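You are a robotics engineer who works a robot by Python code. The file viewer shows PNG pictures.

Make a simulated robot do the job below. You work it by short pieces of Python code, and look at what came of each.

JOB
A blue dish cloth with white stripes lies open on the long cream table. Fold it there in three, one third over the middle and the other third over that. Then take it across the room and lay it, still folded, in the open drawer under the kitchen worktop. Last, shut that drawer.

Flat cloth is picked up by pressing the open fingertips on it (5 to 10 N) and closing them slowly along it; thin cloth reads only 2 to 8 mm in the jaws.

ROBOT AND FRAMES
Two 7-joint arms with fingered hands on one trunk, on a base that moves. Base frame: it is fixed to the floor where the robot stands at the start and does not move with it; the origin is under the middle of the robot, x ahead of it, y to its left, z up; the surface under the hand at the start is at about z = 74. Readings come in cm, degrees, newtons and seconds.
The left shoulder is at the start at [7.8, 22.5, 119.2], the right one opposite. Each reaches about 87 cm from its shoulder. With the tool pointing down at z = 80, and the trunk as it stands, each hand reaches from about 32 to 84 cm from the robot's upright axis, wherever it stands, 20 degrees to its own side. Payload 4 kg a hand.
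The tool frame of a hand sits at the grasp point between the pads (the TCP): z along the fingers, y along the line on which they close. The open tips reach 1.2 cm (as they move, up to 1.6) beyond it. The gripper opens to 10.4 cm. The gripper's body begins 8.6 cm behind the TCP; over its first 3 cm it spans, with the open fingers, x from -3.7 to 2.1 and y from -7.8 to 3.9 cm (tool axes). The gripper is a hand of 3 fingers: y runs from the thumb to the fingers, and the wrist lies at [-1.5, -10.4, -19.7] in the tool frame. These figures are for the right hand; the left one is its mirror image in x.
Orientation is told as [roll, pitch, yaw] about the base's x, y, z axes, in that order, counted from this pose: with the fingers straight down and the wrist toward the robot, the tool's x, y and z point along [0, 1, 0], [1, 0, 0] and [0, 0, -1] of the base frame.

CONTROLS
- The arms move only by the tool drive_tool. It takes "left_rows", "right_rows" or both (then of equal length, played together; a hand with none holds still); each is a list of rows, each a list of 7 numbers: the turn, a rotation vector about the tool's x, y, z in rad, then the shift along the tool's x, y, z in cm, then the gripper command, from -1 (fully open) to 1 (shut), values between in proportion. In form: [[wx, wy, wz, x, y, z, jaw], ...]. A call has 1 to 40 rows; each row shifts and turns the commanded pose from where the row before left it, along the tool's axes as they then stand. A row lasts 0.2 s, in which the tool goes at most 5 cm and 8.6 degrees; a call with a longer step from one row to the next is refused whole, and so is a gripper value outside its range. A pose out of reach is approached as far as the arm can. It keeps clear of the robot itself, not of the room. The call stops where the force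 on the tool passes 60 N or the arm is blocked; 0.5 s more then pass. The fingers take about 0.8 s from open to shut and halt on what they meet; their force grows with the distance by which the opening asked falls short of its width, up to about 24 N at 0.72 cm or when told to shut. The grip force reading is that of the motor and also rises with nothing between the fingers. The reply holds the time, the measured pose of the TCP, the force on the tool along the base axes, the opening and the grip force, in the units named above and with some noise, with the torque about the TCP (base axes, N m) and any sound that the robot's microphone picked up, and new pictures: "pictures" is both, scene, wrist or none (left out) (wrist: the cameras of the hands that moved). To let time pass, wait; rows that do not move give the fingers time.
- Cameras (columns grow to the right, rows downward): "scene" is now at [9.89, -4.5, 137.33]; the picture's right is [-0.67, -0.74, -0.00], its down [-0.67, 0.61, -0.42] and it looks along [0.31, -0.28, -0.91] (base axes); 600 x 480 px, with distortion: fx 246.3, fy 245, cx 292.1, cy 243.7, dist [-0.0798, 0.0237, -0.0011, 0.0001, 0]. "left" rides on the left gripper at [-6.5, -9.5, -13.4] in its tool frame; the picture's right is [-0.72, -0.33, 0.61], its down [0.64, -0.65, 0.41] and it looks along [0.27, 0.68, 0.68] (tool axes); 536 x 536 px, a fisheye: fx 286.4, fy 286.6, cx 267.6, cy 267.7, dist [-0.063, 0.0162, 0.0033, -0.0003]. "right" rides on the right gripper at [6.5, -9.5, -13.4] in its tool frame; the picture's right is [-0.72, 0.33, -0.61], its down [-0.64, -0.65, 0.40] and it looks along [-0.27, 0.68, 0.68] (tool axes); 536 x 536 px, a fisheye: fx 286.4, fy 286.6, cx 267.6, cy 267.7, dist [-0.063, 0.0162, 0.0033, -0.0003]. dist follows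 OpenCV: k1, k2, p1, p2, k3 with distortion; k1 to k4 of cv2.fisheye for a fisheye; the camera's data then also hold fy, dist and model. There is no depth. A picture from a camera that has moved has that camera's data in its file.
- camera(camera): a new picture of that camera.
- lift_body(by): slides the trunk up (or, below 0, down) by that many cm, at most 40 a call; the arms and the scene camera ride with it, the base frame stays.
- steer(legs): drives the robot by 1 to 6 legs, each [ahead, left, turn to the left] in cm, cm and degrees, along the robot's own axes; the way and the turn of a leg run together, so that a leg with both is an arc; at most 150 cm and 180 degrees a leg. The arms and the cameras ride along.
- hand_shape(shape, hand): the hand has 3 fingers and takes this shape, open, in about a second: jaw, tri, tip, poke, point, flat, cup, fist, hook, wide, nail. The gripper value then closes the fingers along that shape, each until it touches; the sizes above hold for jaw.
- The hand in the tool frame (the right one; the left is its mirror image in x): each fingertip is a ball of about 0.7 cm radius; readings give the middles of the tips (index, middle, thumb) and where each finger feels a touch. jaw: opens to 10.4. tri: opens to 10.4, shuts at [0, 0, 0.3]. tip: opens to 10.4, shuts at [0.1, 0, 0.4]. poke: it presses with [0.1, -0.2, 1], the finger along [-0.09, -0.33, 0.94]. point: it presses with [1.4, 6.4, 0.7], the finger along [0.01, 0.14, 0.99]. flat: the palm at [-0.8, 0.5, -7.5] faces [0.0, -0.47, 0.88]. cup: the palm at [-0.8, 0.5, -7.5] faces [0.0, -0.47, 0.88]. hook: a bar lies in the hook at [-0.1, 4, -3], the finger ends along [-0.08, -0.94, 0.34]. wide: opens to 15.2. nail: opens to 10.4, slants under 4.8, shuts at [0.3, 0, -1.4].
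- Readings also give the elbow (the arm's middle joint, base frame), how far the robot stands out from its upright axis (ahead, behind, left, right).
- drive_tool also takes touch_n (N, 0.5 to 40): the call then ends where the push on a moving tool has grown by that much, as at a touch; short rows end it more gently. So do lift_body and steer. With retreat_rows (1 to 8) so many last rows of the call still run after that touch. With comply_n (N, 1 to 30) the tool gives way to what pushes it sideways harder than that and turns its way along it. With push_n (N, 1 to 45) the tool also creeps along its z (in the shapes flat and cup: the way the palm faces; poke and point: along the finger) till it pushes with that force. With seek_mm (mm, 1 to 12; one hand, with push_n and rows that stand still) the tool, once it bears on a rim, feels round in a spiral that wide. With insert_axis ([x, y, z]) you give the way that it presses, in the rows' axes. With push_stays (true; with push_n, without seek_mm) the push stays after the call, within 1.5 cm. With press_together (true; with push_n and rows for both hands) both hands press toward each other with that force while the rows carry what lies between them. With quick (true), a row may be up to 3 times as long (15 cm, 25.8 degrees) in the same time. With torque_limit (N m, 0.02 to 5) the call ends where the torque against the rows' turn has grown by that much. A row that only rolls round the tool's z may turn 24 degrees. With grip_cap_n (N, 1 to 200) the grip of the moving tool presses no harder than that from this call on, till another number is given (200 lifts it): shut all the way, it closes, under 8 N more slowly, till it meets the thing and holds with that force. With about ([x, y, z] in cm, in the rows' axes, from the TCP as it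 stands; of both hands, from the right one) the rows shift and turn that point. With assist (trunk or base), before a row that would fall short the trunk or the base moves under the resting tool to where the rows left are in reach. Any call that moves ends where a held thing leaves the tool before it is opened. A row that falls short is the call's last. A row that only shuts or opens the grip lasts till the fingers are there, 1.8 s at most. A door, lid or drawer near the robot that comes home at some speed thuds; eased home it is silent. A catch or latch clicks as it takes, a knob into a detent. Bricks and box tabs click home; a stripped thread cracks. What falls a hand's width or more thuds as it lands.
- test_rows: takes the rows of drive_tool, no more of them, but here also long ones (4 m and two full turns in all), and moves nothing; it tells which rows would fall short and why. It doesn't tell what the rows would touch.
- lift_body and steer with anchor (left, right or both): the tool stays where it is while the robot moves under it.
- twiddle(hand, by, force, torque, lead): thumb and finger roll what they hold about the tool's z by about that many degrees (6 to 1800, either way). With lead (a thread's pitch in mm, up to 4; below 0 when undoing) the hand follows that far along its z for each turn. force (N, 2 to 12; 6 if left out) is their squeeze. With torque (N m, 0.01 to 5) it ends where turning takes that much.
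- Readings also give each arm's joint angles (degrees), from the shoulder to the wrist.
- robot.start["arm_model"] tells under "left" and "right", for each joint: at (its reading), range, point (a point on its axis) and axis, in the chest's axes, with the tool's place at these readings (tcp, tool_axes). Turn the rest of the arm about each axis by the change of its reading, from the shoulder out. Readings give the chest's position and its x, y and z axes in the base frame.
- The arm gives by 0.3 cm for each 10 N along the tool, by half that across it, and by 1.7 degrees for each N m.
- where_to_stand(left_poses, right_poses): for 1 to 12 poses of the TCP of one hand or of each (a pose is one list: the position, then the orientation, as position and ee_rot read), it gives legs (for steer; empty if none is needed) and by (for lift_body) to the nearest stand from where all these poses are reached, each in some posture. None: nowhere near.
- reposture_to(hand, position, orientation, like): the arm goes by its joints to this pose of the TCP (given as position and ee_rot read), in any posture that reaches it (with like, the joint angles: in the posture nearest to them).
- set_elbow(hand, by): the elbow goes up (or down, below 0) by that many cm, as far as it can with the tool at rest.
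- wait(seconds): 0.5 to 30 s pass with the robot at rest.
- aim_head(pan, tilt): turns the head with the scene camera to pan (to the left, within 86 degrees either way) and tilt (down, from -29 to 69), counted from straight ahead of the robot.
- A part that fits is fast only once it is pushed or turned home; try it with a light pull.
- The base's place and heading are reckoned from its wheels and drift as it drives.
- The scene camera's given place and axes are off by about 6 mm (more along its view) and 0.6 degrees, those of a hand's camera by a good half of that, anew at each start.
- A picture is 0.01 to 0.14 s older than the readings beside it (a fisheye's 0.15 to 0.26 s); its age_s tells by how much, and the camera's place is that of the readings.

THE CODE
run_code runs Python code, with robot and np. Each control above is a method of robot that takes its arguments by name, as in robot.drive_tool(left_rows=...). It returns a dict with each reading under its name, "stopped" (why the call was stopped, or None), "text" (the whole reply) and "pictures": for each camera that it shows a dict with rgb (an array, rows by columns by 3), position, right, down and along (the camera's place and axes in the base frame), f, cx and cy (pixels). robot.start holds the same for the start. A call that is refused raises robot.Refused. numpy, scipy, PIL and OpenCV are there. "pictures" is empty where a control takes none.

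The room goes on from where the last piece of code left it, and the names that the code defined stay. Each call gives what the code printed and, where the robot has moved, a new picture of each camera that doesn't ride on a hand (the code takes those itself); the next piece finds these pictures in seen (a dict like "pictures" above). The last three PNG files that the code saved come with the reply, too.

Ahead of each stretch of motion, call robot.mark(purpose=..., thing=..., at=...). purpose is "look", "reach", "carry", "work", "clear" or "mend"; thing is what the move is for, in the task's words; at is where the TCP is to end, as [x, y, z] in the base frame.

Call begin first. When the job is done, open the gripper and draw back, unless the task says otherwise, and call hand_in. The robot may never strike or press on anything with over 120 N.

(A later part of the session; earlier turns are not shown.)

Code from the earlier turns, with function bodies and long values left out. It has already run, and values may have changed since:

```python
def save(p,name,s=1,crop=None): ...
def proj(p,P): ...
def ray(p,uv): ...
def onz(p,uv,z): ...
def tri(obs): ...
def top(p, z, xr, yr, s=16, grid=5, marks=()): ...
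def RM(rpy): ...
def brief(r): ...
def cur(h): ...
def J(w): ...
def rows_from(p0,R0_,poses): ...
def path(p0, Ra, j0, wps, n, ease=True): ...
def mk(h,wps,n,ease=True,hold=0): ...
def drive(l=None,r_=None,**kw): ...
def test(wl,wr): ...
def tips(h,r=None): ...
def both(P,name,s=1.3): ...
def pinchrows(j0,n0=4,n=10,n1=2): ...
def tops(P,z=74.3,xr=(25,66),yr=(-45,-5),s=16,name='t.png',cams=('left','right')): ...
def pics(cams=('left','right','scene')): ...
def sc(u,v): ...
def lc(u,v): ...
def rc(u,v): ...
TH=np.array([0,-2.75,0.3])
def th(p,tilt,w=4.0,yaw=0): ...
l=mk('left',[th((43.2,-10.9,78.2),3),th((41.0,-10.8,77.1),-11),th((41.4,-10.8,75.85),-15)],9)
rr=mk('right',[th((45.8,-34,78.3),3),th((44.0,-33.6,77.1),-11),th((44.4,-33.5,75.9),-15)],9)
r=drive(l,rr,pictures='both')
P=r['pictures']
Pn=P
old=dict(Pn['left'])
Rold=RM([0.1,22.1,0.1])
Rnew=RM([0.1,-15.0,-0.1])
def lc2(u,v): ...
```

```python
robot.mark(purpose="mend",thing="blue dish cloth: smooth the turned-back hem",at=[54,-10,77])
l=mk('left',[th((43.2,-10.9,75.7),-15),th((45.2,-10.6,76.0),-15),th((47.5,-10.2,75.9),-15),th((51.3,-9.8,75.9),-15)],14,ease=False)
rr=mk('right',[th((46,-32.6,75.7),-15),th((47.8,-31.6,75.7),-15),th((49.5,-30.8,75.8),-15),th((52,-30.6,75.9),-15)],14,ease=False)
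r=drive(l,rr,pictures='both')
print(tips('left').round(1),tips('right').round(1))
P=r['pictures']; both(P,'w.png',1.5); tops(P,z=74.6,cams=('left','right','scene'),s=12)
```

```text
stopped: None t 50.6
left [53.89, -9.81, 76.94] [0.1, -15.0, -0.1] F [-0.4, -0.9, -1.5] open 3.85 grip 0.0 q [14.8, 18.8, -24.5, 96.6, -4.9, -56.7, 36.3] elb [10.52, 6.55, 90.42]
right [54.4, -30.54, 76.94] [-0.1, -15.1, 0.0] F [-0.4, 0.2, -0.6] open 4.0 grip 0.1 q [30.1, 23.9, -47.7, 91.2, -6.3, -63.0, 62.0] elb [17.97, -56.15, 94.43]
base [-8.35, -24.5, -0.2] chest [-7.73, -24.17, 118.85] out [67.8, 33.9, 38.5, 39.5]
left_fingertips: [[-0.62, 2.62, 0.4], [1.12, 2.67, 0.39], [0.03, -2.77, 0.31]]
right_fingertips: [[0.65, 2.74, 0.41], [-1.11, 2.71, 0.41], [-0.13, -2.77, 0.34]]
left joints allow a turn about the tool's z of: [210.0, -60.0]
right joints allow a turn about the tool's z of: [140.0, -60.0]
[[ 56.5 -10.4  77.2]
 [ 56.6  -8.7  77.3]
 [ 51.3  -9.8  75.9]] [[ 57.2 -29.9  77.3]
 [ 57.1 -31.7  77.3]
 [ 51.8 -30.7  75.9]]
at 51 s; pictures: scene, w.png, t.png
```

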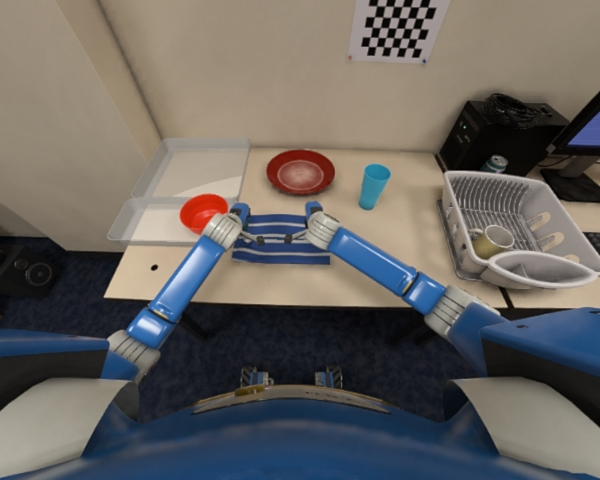

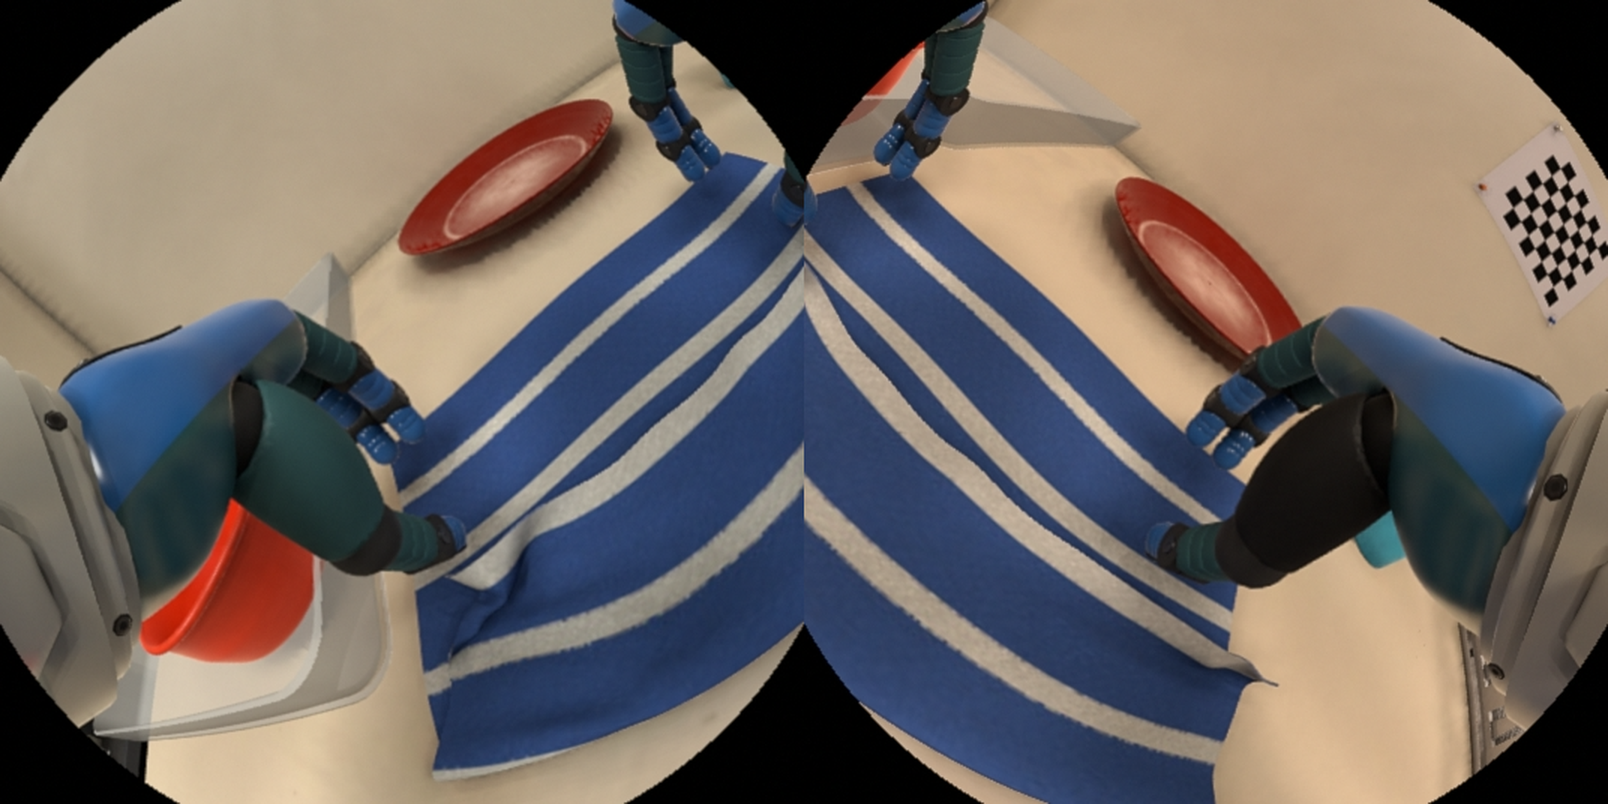

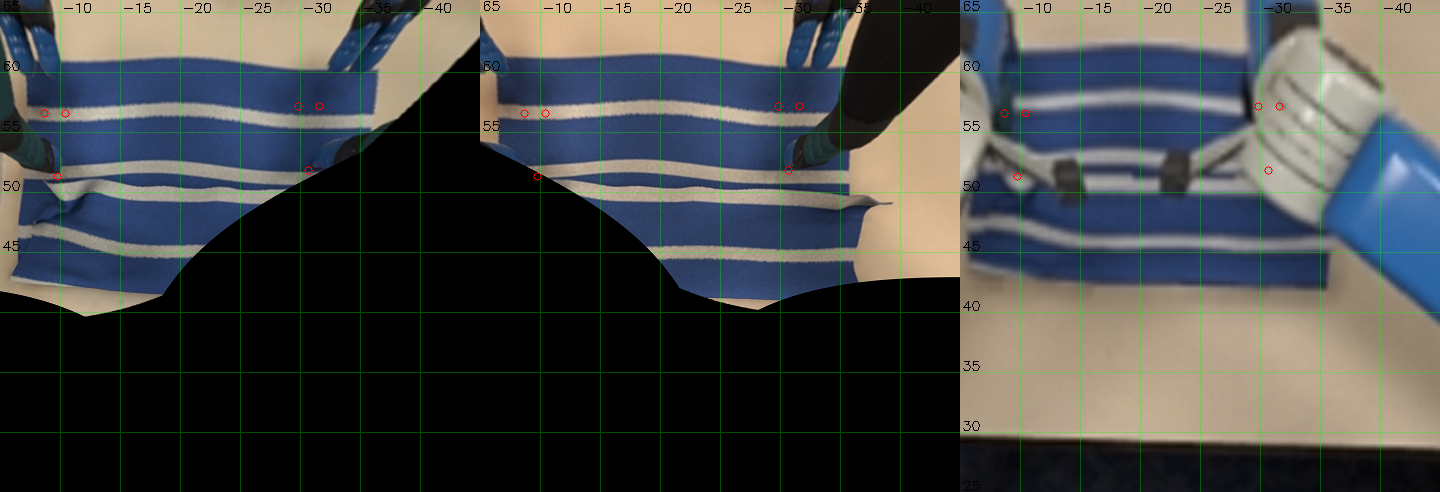

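```python
robot.mark(purpose="reach",thing="blue dish cloth, far edge",at=[57.9,-9.7,75.4])
l=mk('left',[([56.5,-9.7,77.0],[0,-7,0],J(3.6)),([57.9,-9.7,76.2],[0,-2.5,0],J(3.6))],6)
rr=mk('right',[([56.3,-32.3,77.0],[0,-7,0],J(3.6)),([57.3,-33.2,76.2],[0,-2.5,0],J(3.6))],6)
r=drive(l,rr,pictures='both')
print(tips('left').round(1),tips('right').round(1))
P=r['pictures']; both(P,'w.png',1.5); tops(P,z=74.3,xr=(40,66),yr=(-40,-3),s=20)
```

```text
stopped: None t 52.2
left [57.85, -9.66, 76.13] [-0.2, -2.5, 0.0] F [-0.2, -0.1, -0.3] open 3.61 grip 0.0 q [27.5, 17.6, -22.6, 81.8, 8.4, -64.3, 30.0] elb [17.03, 4.96, 92.97]
right [57.39, -33.17, 76.31] [0.3, -2.7, 0.0] F [0.6, -0.5, -0.6] open 3.69 grip 0.1 q [38.1, 25.0, -44.9, 80.6, 14.0, -63.9, 51.7] elb [21.53, -55.98, 97.13]
base [-8.35, -24.5, -0.2] chest [-7.68, -24.27, 118.8] out [71.9, 33.8, 37.1, 39.6]
left_fingertips: [[-0.59, 2.51, 0.39], [1.08, 2.5, 0.4], [-0.06, -2.67, 0.29]]
right_fingertips: [[0.57, 2.53, 0.35], [-1.07, 2.53, 0.34], [0.03, -2.57, 0.39]]
left joints allow a turn about the tool's z of: [100.0, -100.0]
right joints allow a turn about the tool's z of: [90.0, -100.0]
[[ 60.4 -10.3  75.9]
 [ 60.4  -8.6  75.8]
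 [ 55.2  -9.7  75.7]] [[ 59.9 -32.6  76.1]
 [ 59.9 -34.2  76.1]
 [ 54.8 -33.1  75.8]]
at 52 s; pictures: scene, w.png, t.png
```

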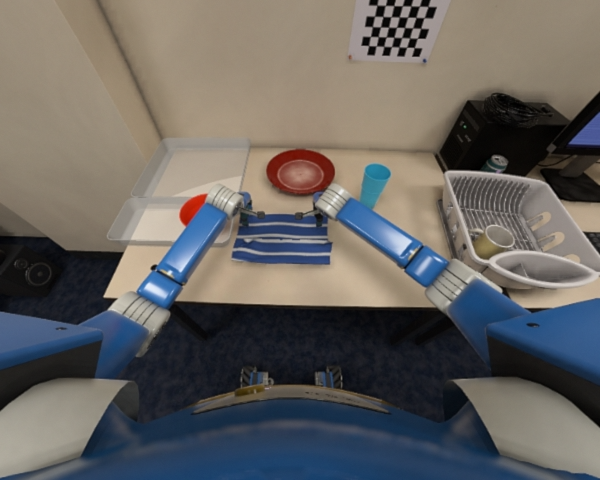

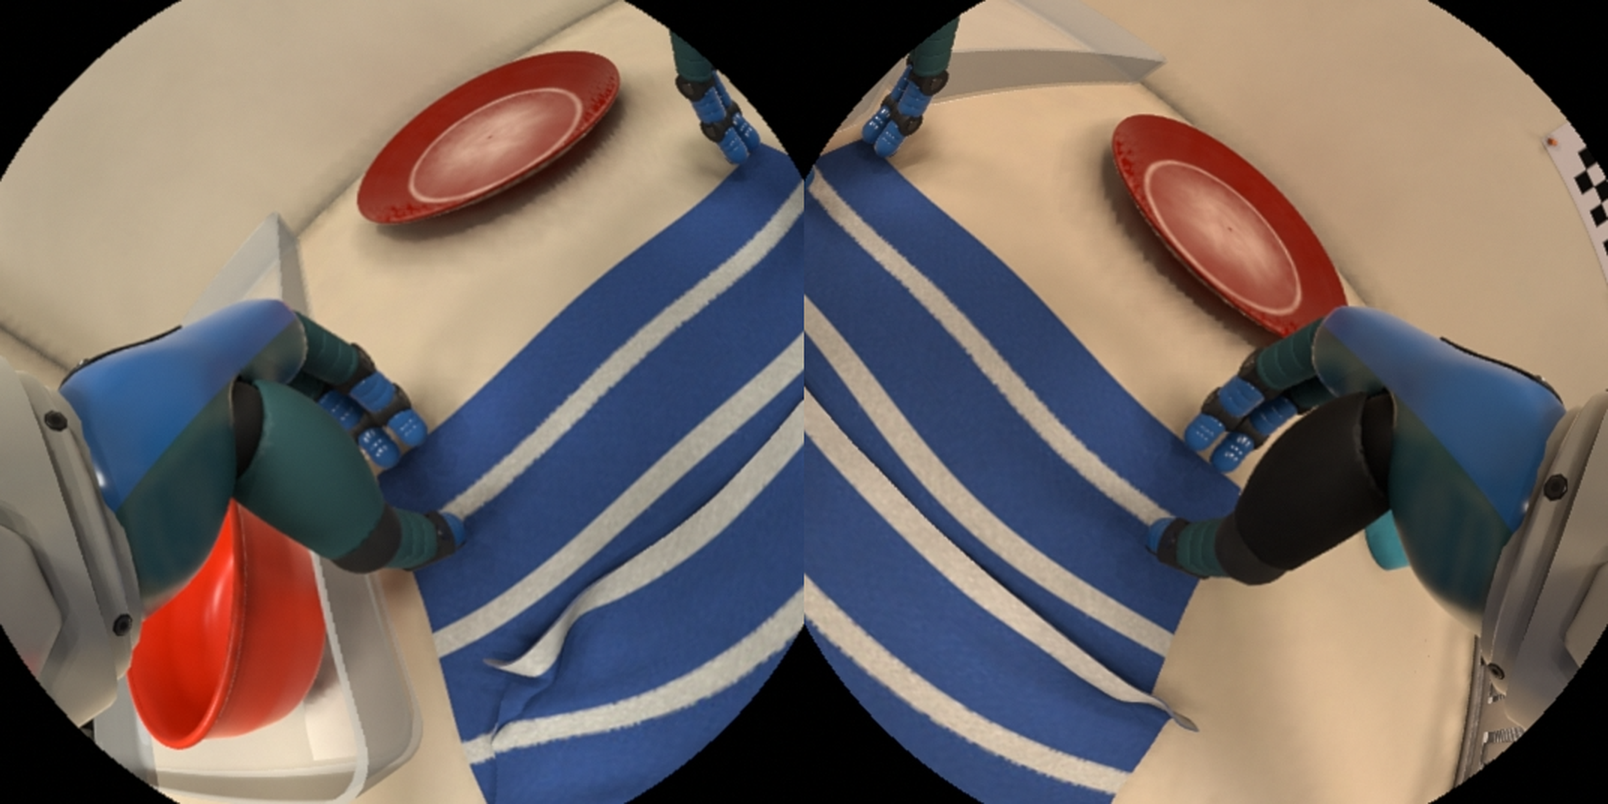

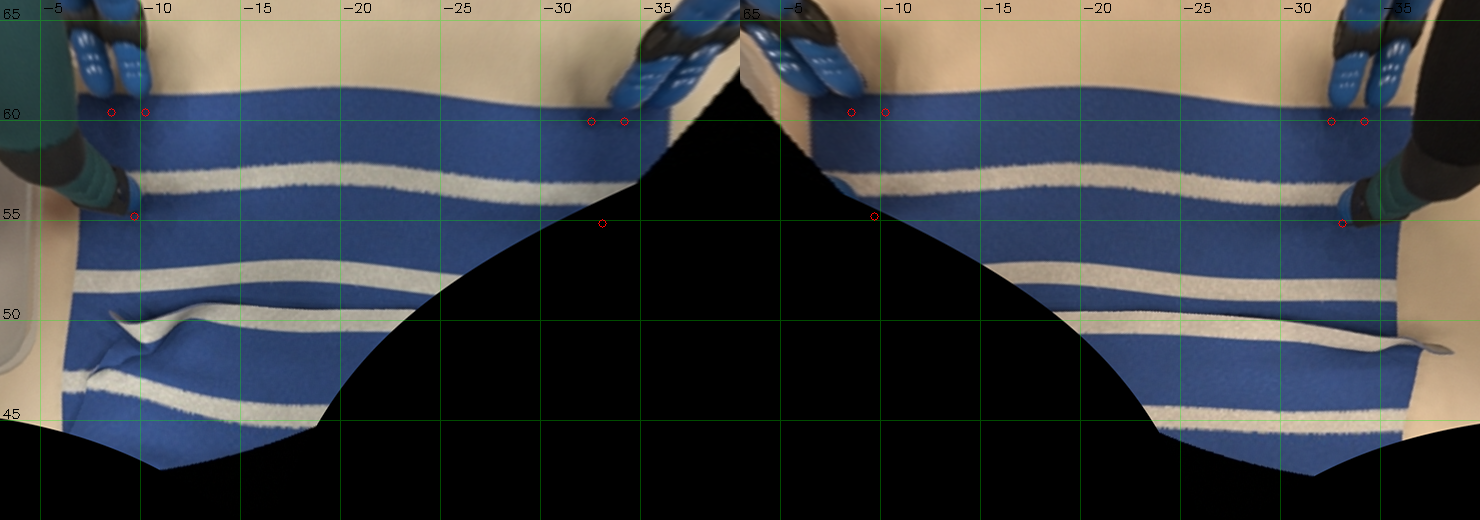

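```python
robot.mark(purpose="work",thing="blue dish cloth: pinch the far edge",at=[57.7,-9.9,75.1])
l=mk('left',[([57.7,-9.9,75.5],[0,-2,0],J(3.6))],2,ease=False)
rr=mk('right',[([57.05,-33.2,75.5],[0,-2,0],J(3.6))],2,ease=False)
r=drive(l,rr)
pr=pinchrows(J(3.6),3,10,2)
r=drive(pr,pr,push_n=7,grip_cap_n=15,pictures='both')
print(tips('left').round(1),tips('right').round(1))
P=r['pictures']; both(P,'w.png',1.5); tops(P,z=74.3,xr=(40,66),yr=(-40,-3),s=20)
```

```text
stopped: None t 53.0
left [57.65, -9.89, 75.54] [-0.2, -2.0, 0.0] F [-0.2, 0.2, -0.5] open 3.61 grip 0.0 q [27.4, 17.2, -22.8, 80.9, 8.3, -64.0, 30.0] elb [17.0, 5.28, 92.86]
right [57.09, -33.28, 75.61] [-0.3, -2.1, 0.0] F [-0.6, 0.9, 0.4] open 3.69 grip 0.0 q [37.7, 24.7, -45.3, 80.0, 13.7, -63.8, 51.7] elb [21.27, -56.04, 97.11]
base [-8.34, -24.51, -0.2] chest [-7.69, -24.27, 118.8] out [71.8, 33.8, 36.9, 39.5]
left_fingertips: [[-0.59, 2.51, 0.39], [1.08, 2.5, 0.4], [-0.06, -2.67, 0.29]]
right_fingertips: [[0.57, 2.53, 0.35], [-1.07, 2.53, 0.34], [0.03, -2.57, 0.39]]
left joints allow a turn about the tool's z of: [100.0, -100.0]
right joints allow a turn about the tool's z of: [90.0, -100.0]
stopped: None t 58.7
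left [57.87, -10.01, 75.12] [-0.5, -2.5, 0.0] F [-0.8, 0.8, 7.9] open 0.7 grip 14.3 q [27.5, 16.8, -22.9, 79.2, 7.8, -62.2, 30.1] elb [17.31, 4.7, 92.67]
right [57.15, -33.21, 75.11] [-0.1, -2.4, 0.2] F [0.0, 0.3, 7.2] open 0.46 grip 15.0 q [37.6, 24.1, -45.4, 78.5, 13.2, -62.4, 51.6] elb [21.38, -55.36, 96.98]
base [-8.34, -24.5, -0.2] chest [-8.08, -24.3, 118.91] out [70.7, 33.9, 36.6, 39.2]
left_mean force: [0.15, 0.06, 6.04]
left_fingertips: [[-0.61, 0.79, 0.3], [1.17, 0.69, 0.18], [-0.14, -0.22, 0.02]]
right_mean force: [0.59, 0.15, 6.06]
right_fingertips: [[0.67, 0.72, 0.34], [-1.07, 0.61, 0.15], [0.15, 0.12, -0.11]]
left joints allow a turn about the tool's z of: [90.0, -90.0]
right joints allow a turn about the tool's z of: [80.0, -100.0]
[[ 58.7 -10.6  74.9]
 [ 58.6  -8.8  75. ]
 [ 57.7 -10.2  75.1]] [[ 57.9 -32.5  74.8]
 [ 57.8 -34.3  75. ]
 [ 57.3 -33.1  75.2]]
at 59 s; pictures: scene, w.png, t.png
```

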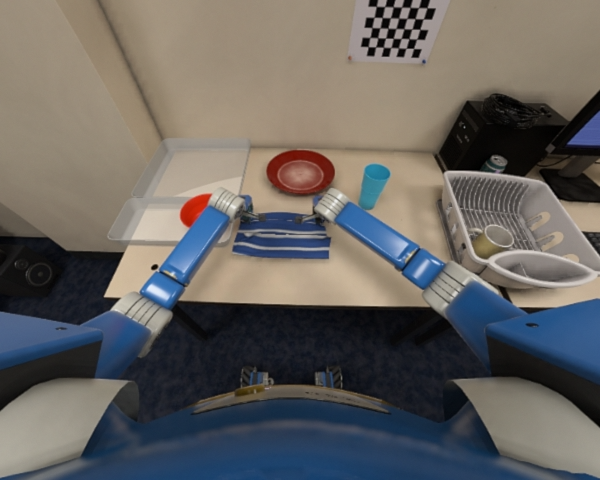

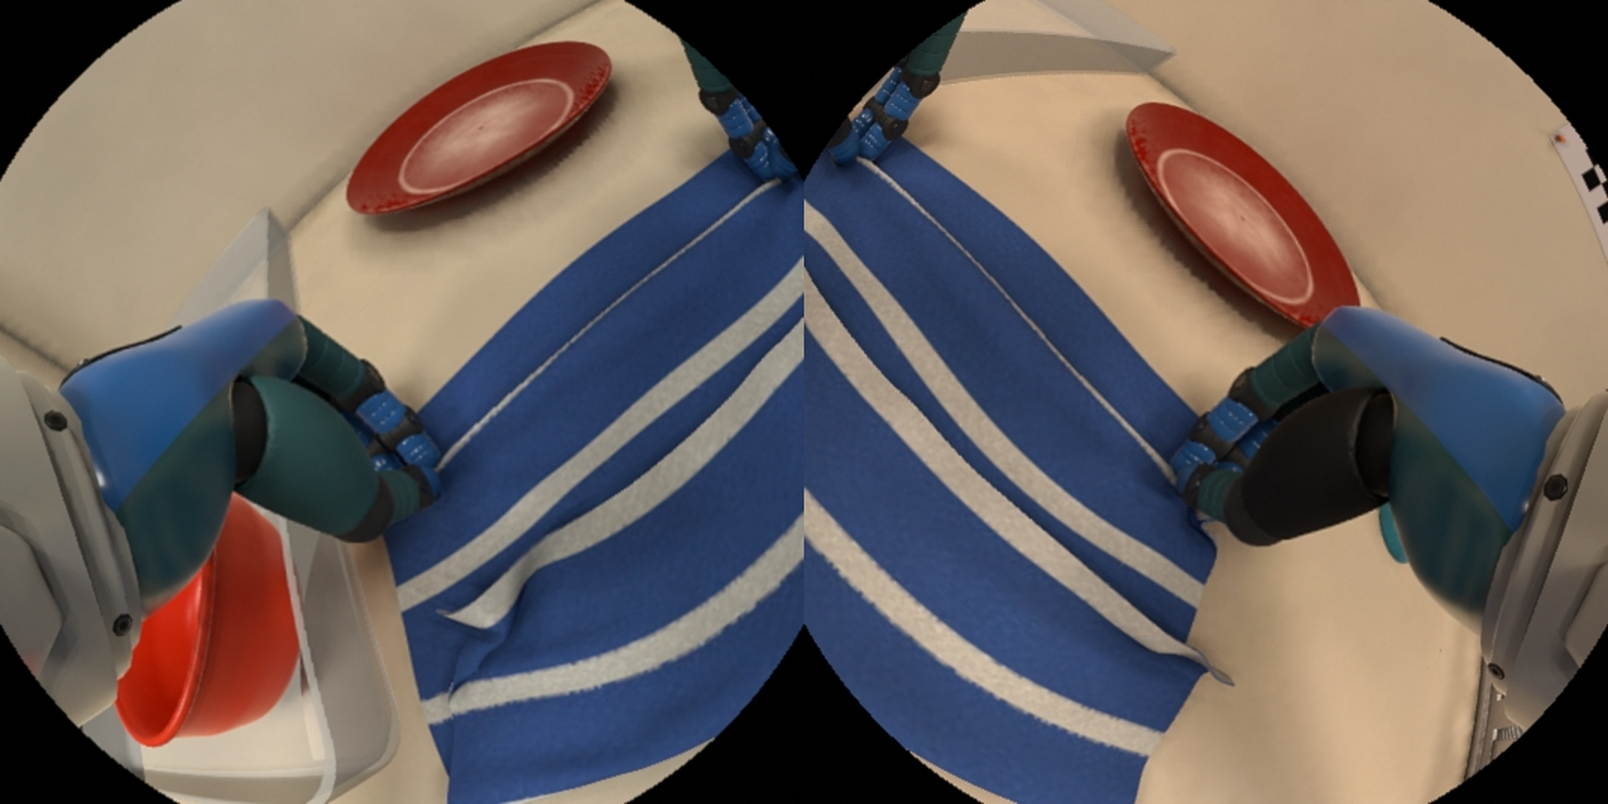

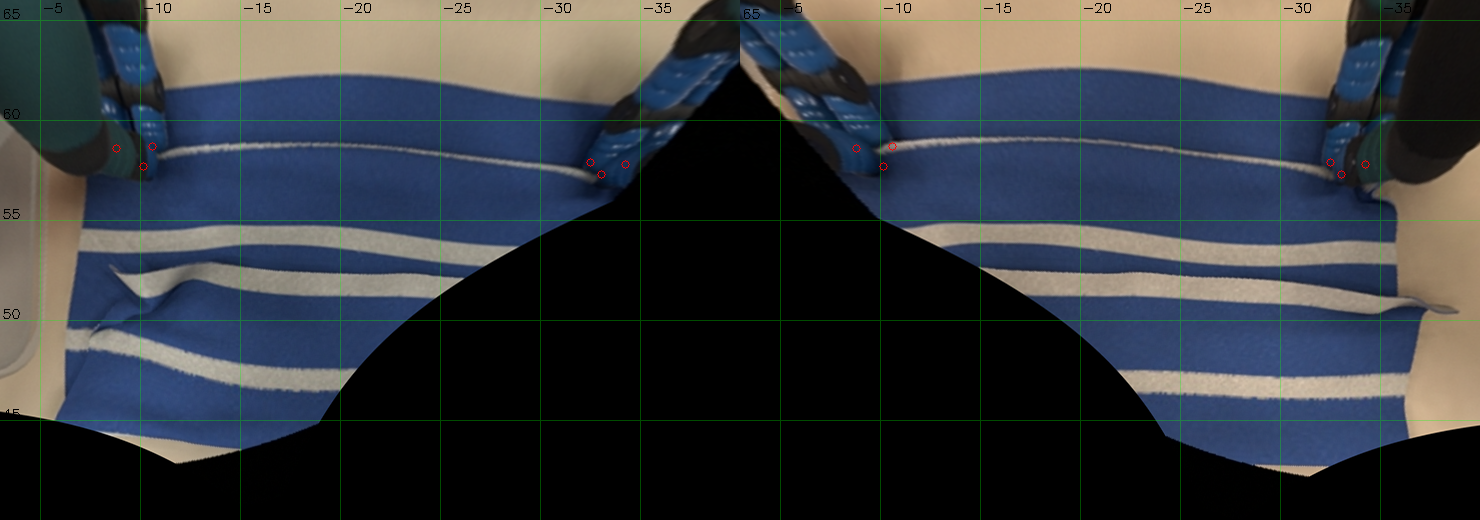

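```python
robot.mark(purpose="work",thing="blue dish cloth: fold the far third over",at=[54.5,-9.8,79.3])
l=mk('left',[([57.4,-10.0,77.2],[0,-5,0],1),([54.6,-9.8,79.3],[0,-15,0],1)],7)
rr=mk('right',[([56.7,-33.2,77.2],[0,-5,0],1),([53.9,-33.1,79.3],[0,-15,0],1)],7)
r=drive(l,rr,pictures='both')
P=r['pictures']; both(P,'w.png',1.5); tops(P,z=74.5,cams=('left','right','scene'),s=12)
```

```text
stopped: stopped in row 5 (right hand): the held thing left the tool; the commanded pose is now the measured one t 60.1
left [57.07, -9.86, 76.93] [0.4, -6.2, 0.1] F [-1.0, -0.1, 0.6] open 0.66 grip 14.8 q [24.4, 17.8, -23.1, 86.9, 4.3, -63.6, 31.8] elb [15.64, 5.57, 92.13]
right [56.53, -33.18, 76.89] [0.0, -6.0, 0.1] F [-0.2, 0.1, -0.9] open 0.0 grip 12.3 q [35.2, 26.0, -44.9, 86.1, 9.0, -64.5, 54.0] elb [20.25, -57.0, 96.66]
base [-8.35, -24.5, -0.2] chest [-7.61, -24.21, 118.79] out [69.7, 33.8, 37.4, 40.4]
left_fingertips: [[-0.62, 0.88, 0.29], [1.17, 0.69, 0.18], [0.0, -0.19, -0.01]]
right_fingertips: [[0.55, 0.5, 0.54], [-1.06, 0.28, 0.47], [-0.04, -0.44, 0.3]]
left joints allow a turn about the tool's z of: [110.0, -110.0]
right joints allow a turn about the tool's z of: [100.0, -120.0]
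stopped in row 5 (right hand): the held thing left the tool; the commanded pose is now the measured one
at 61 s; pictures: scene, w.png, t.png
```

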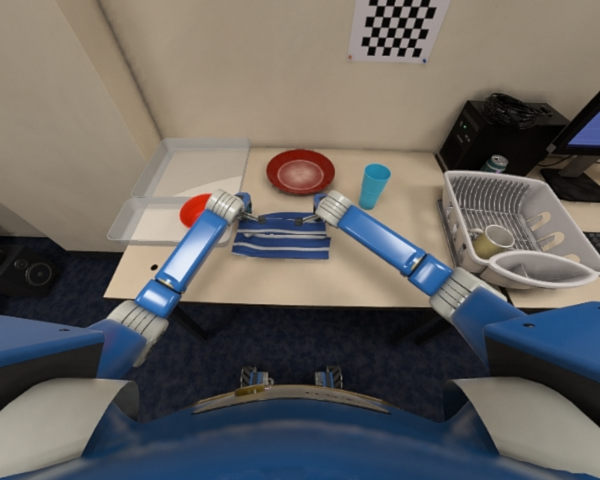

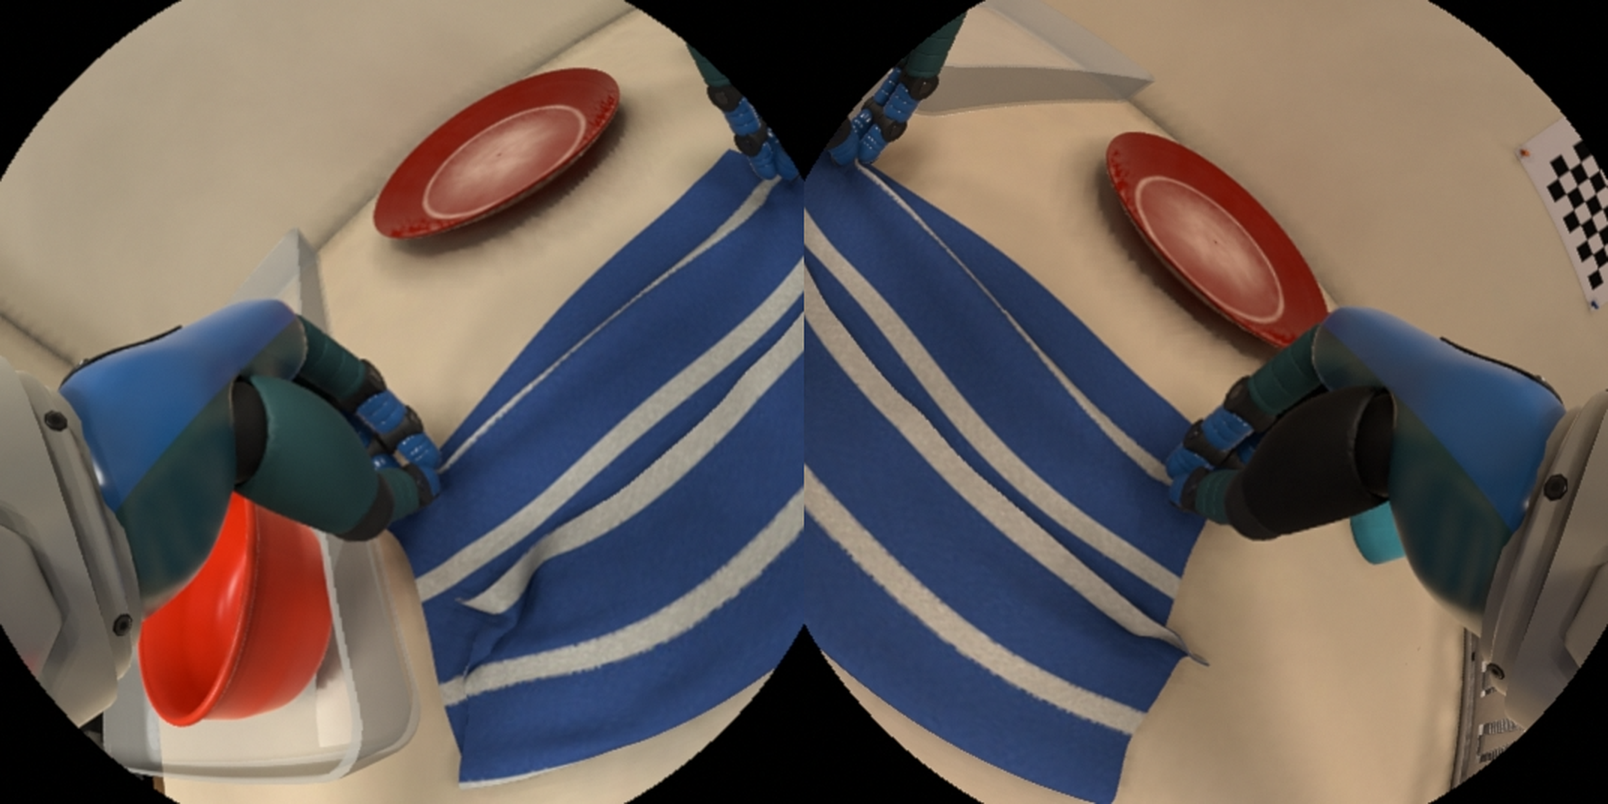

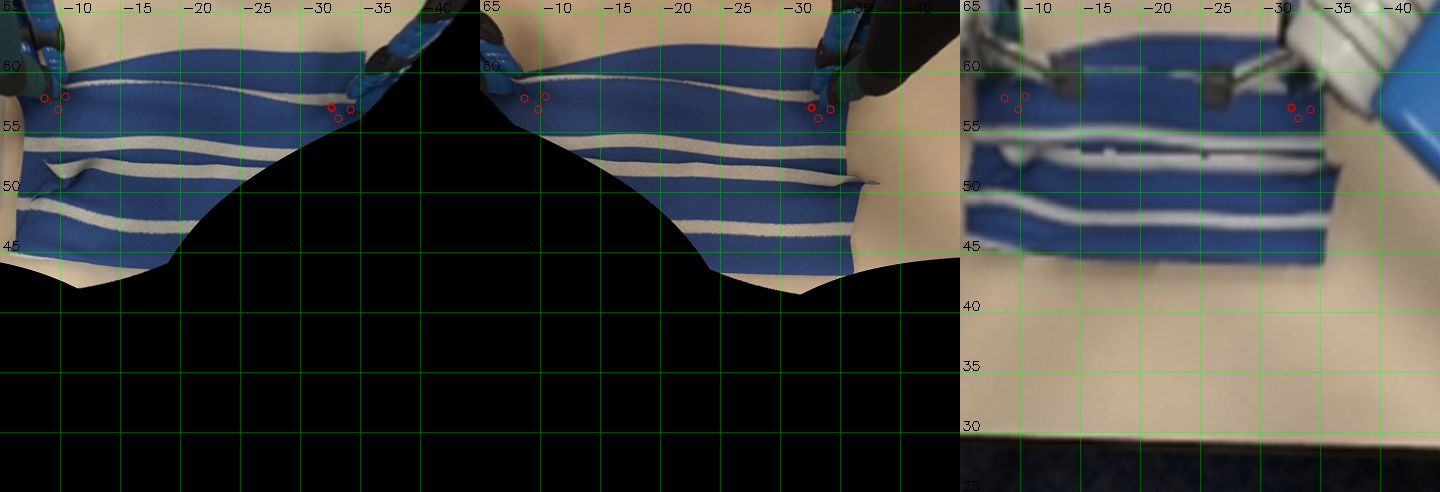

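```python
robot.mark(purpose="mend",thing="blue dish cloth: pinch the far right corner anew",at=[58.7,-32.6,75.1])
rr=mk('right',[([58.3,-32.8,76.9],[0,-1.5,0],J(3.7)),([58.7,-32.6,75.55],[0,-0.5,0],J(3.7))],6,ease=False)
r=drive(None,rr,pictures='wrist')
print(tips('right').round(1))
P=r['pictures']; save(P['right'],'c2.png',6,(160,240,330,420)); tops(P,z=74.3,xr=(48,66),yr=(-40,-20),s=35,cams=('right',))
```

```text
stopped: None t 63.1
left [57.14, -9.96, 77.04] [0.4, -6.3, 0.1] F [0.3, -0.3, -0.2] open 0.66 grip 15.0 q [24.4, 17.8, -23.1, 86.9, 4.3, -63.6, 31.8] elb [15.64, 5.57, 92.13]
right [58.46, -32.61, 75.73] [-0.3, -0.6, 0.0] F [-0.6, 0.3, 0.1] open 3.69 grip 0.0 q [40.4, 22.3, -44.2, 74.8, 15.8, -63.5, 49.1] elb [22.64, -54.04, 97.88]
base [-8.35, -24.5, -0.2] chest [-7.65, -24.31, 118.9] out [72.8, 33.8, 37.4, 38.0]
left_fingertips: [[-0.62, 0.88, 0.29], [1.17, 0.69, 0.18], [0.0, -0.19, -0.01]]
right_fingertips: [[0.6, 2.47, 0.46], [-1.11, 2.62, 0.44], [0.07, -2.67, 0.3]]
right joints allow a turn about the tool's z of: [80.0, -90.0]
[[ 60.9 -32.   75.3]
 [ 61.1 -33.7  75.3]
 [ 55.8 -32.5  75.4]]
at 63 s; pictures: scene, c2.png, t.png
```

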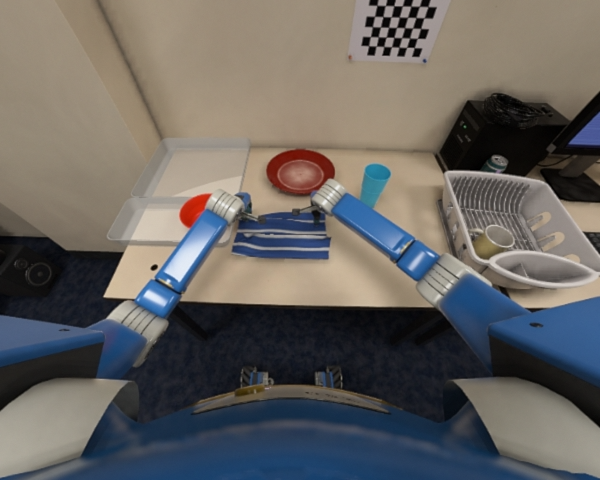

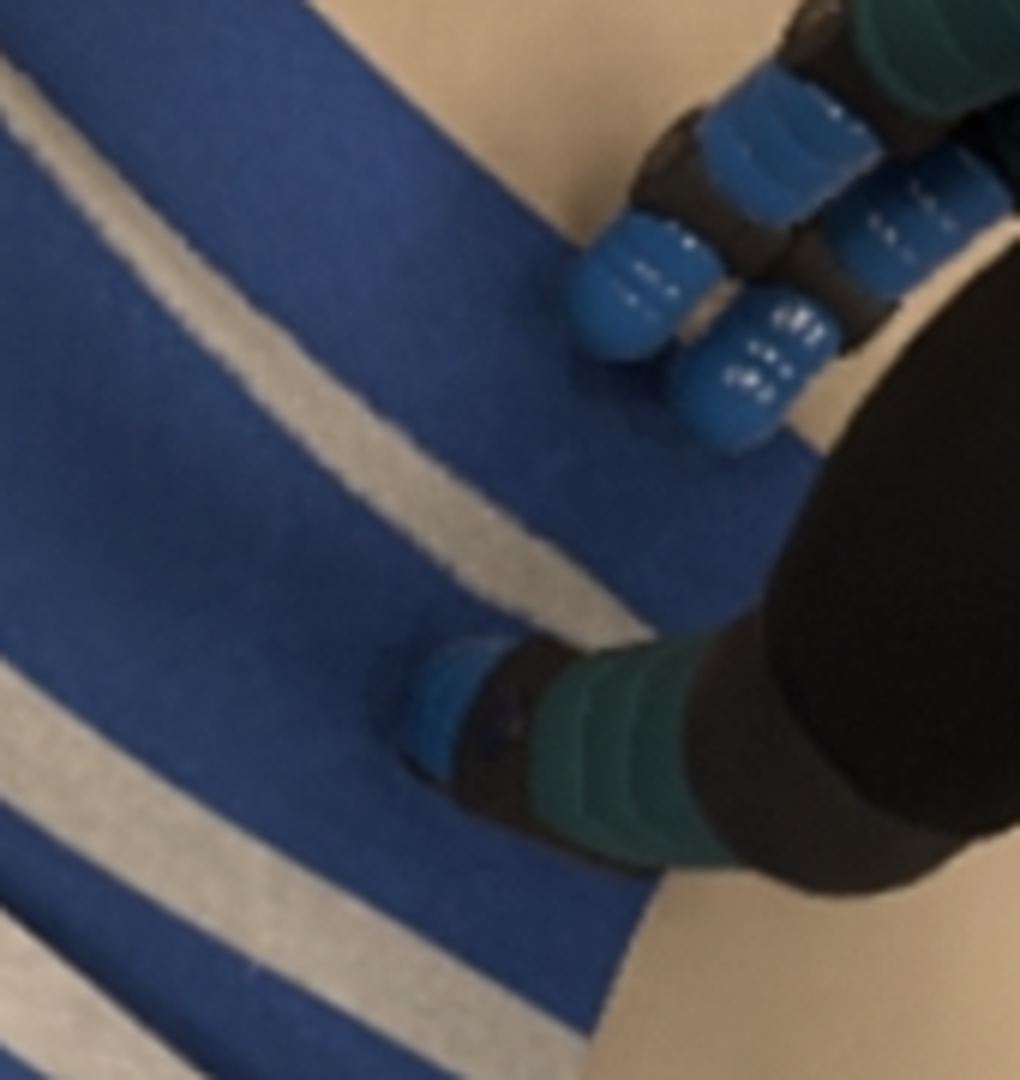

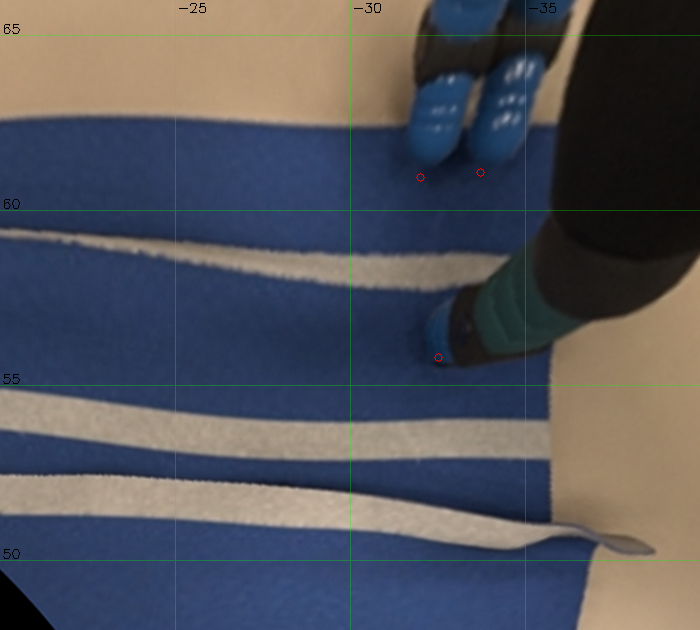

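```python
pr=pinchrows(J(3.7),4,10,2); pr[0]=[0,0,0,0,0.5,0,J(3.7)]
r=drive(None,pr,push_n=8,pictures='wrist')
print(tips('right').round(1))
P=r['pictures']; save(P['right'],'c2.png',6,(160,240,330,420)); save(P['right'],'c1.png',1.5); tops(P,z=74.3,xr=(40,66),yr=(-40,-5),s=25,cams=('right',))
```

```text
stopped: None t 68.1
left [56.99, -9.91, 77.23] [0.4, -6.4, 0.1] F [0.8, -0.9, -0.2] open 0.66 grip 14.7 q [24.5, 17.8, -23.1, 86.8, 4.3, -63.5, 31.7] elb [15.56, 5.79, 92.39]
right [59.04, -32.5, 75.16] [-0.1, -1.1, 0.1] F [0.5, -0.6, 8.8] open 0.78 grip 15.1 q [40.8, 21.3, -44.2, 71.9, 15.4, -61.2, 48.8] elb [23.06, -53.89, 97.41]
base [-8.35, -24.5, -0.2] chest [-7.8, -24.13, 118.98] out [72.1, 33.9, 37.4, 37.4]
left_mean force: [0.08, 0.02, -0.15]
left_fingertips: [[-0.62, 0.88, 0.29], [1.17, 0.69, 0.18], [0.0, -0.19, -0.01]]
right_mean force: [0.05, 0.01, 7.17]
right_fingertips: [[0.51, 0.96, 0.29], [-1.17, 0.69, 0.23], [0.14, -0.43, 0.1]]
right joints allow a turn about the tool's z of: [70.0, -80.0]
[[ 60.  -32.   74.9]
 [ 59.7 -33.7  74.9]
 [ 58.6 -32.4  75.1]]
at 68 s; pictures: scene, c2.png, c1.png, t.png
```

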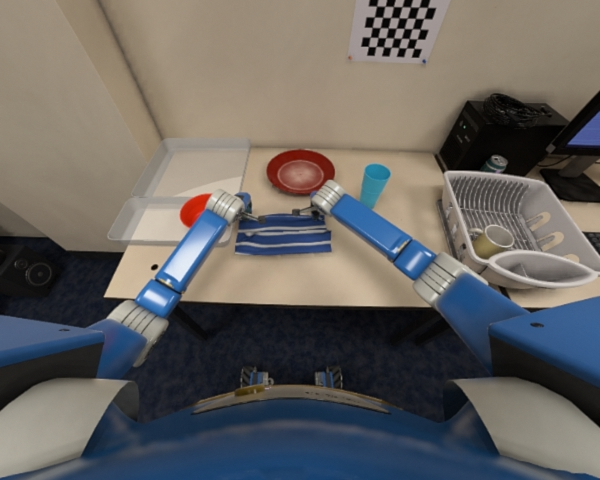

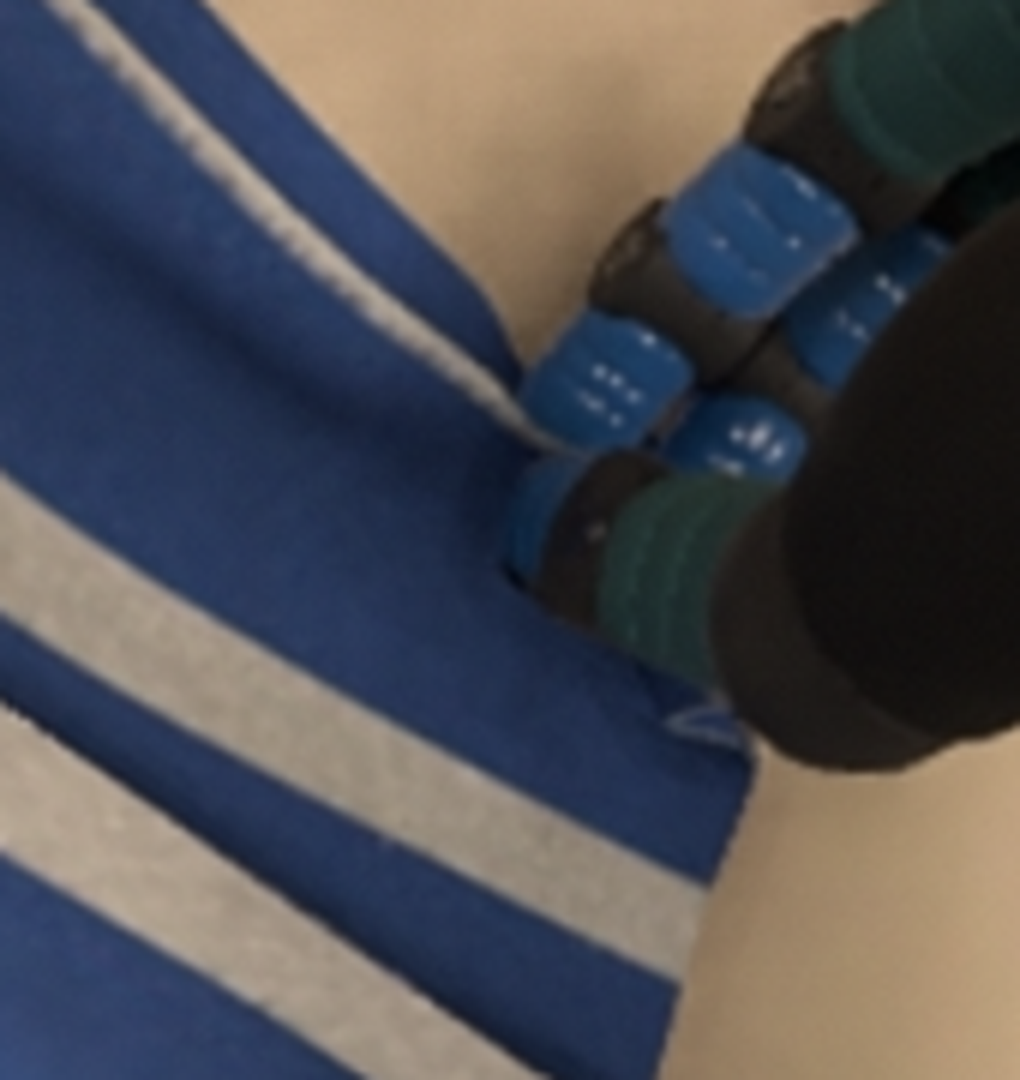

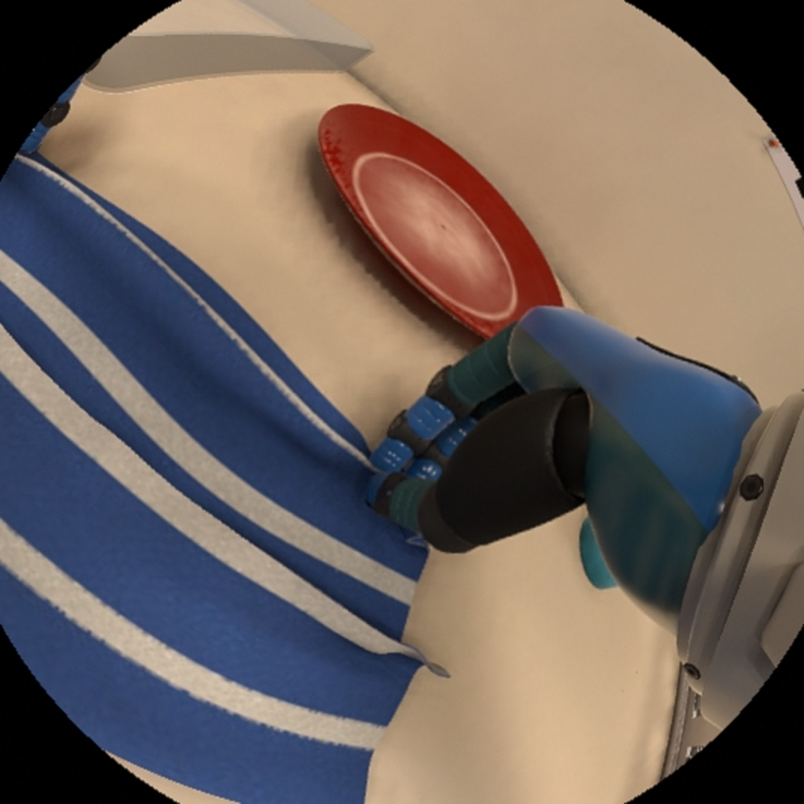

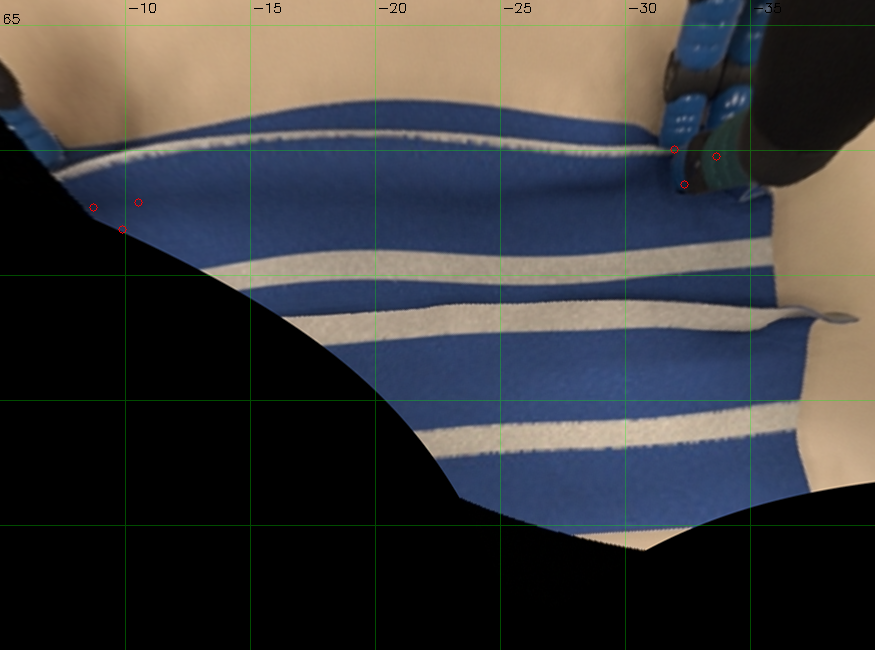

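```python
robot.mark(purpose="work",thing="blue dish cloth: fold the far third over",at=[54,-10,79.2])
l=mk('left',[([56,-10.0,78.3],[0,-10,0],1),([53.8,-10.1,79.2],[0,-18,0],1)],7)
rr=mk('right',[([58.3,-32.7,77.3],[0,-6,0],1),([55.2,-33.0,78.9],[0,-18,0],1)],7)
r=drive(l,rr,pictures='both')
P=r['pictures']; both(P,'w.png',1.5); tops(P,z=74.5,cams=('left','right','scene'),s=12)
```

```text
stopped: None t 69.9
left [53.94, -10.06, 79.11] [-0.1, -18.0, 0.0] F [-0.3, 0.2, 0.0] open 0.66 grip 15.0 q [14.0, 18.5, -24.1, 100.0, -7.1, -57.0, 36.8] elb [9.86, 6.99, 89.75]
right [55.14, -33.19, 78.44] [0.0, -17.4, -0.3] F [-0.8, 0.5, 0.4] open 0.78 grip 15.1 q [28.4, 26.8, -45.0, 94.2, -6.6, -61.4, 60.8] elb [16.93, -57.61, 94.28]
base [-8.34, -24.5, -0.2] chest [-7.8, -24.28, 118.89] out [67.2, 33.9, 38.2, 41.3]
left_fingertips: [[-0.62, 0.88, 0.29], [1.17, 0.69, 0.18], [0.0, -0.19, -0.01]]
right_fingertips: [[0.58, 0.86, 0.3], [-1.17, 0.69, 0.23], [0.14, -0.43, 0.1]]
left joints allow a turn about the tool's z of: [230.0, -50.0]
right joints allow a turn about the tool's z of: [160.0, -60.0]
at 70 s; pictures: scene, w.png, t.png
```

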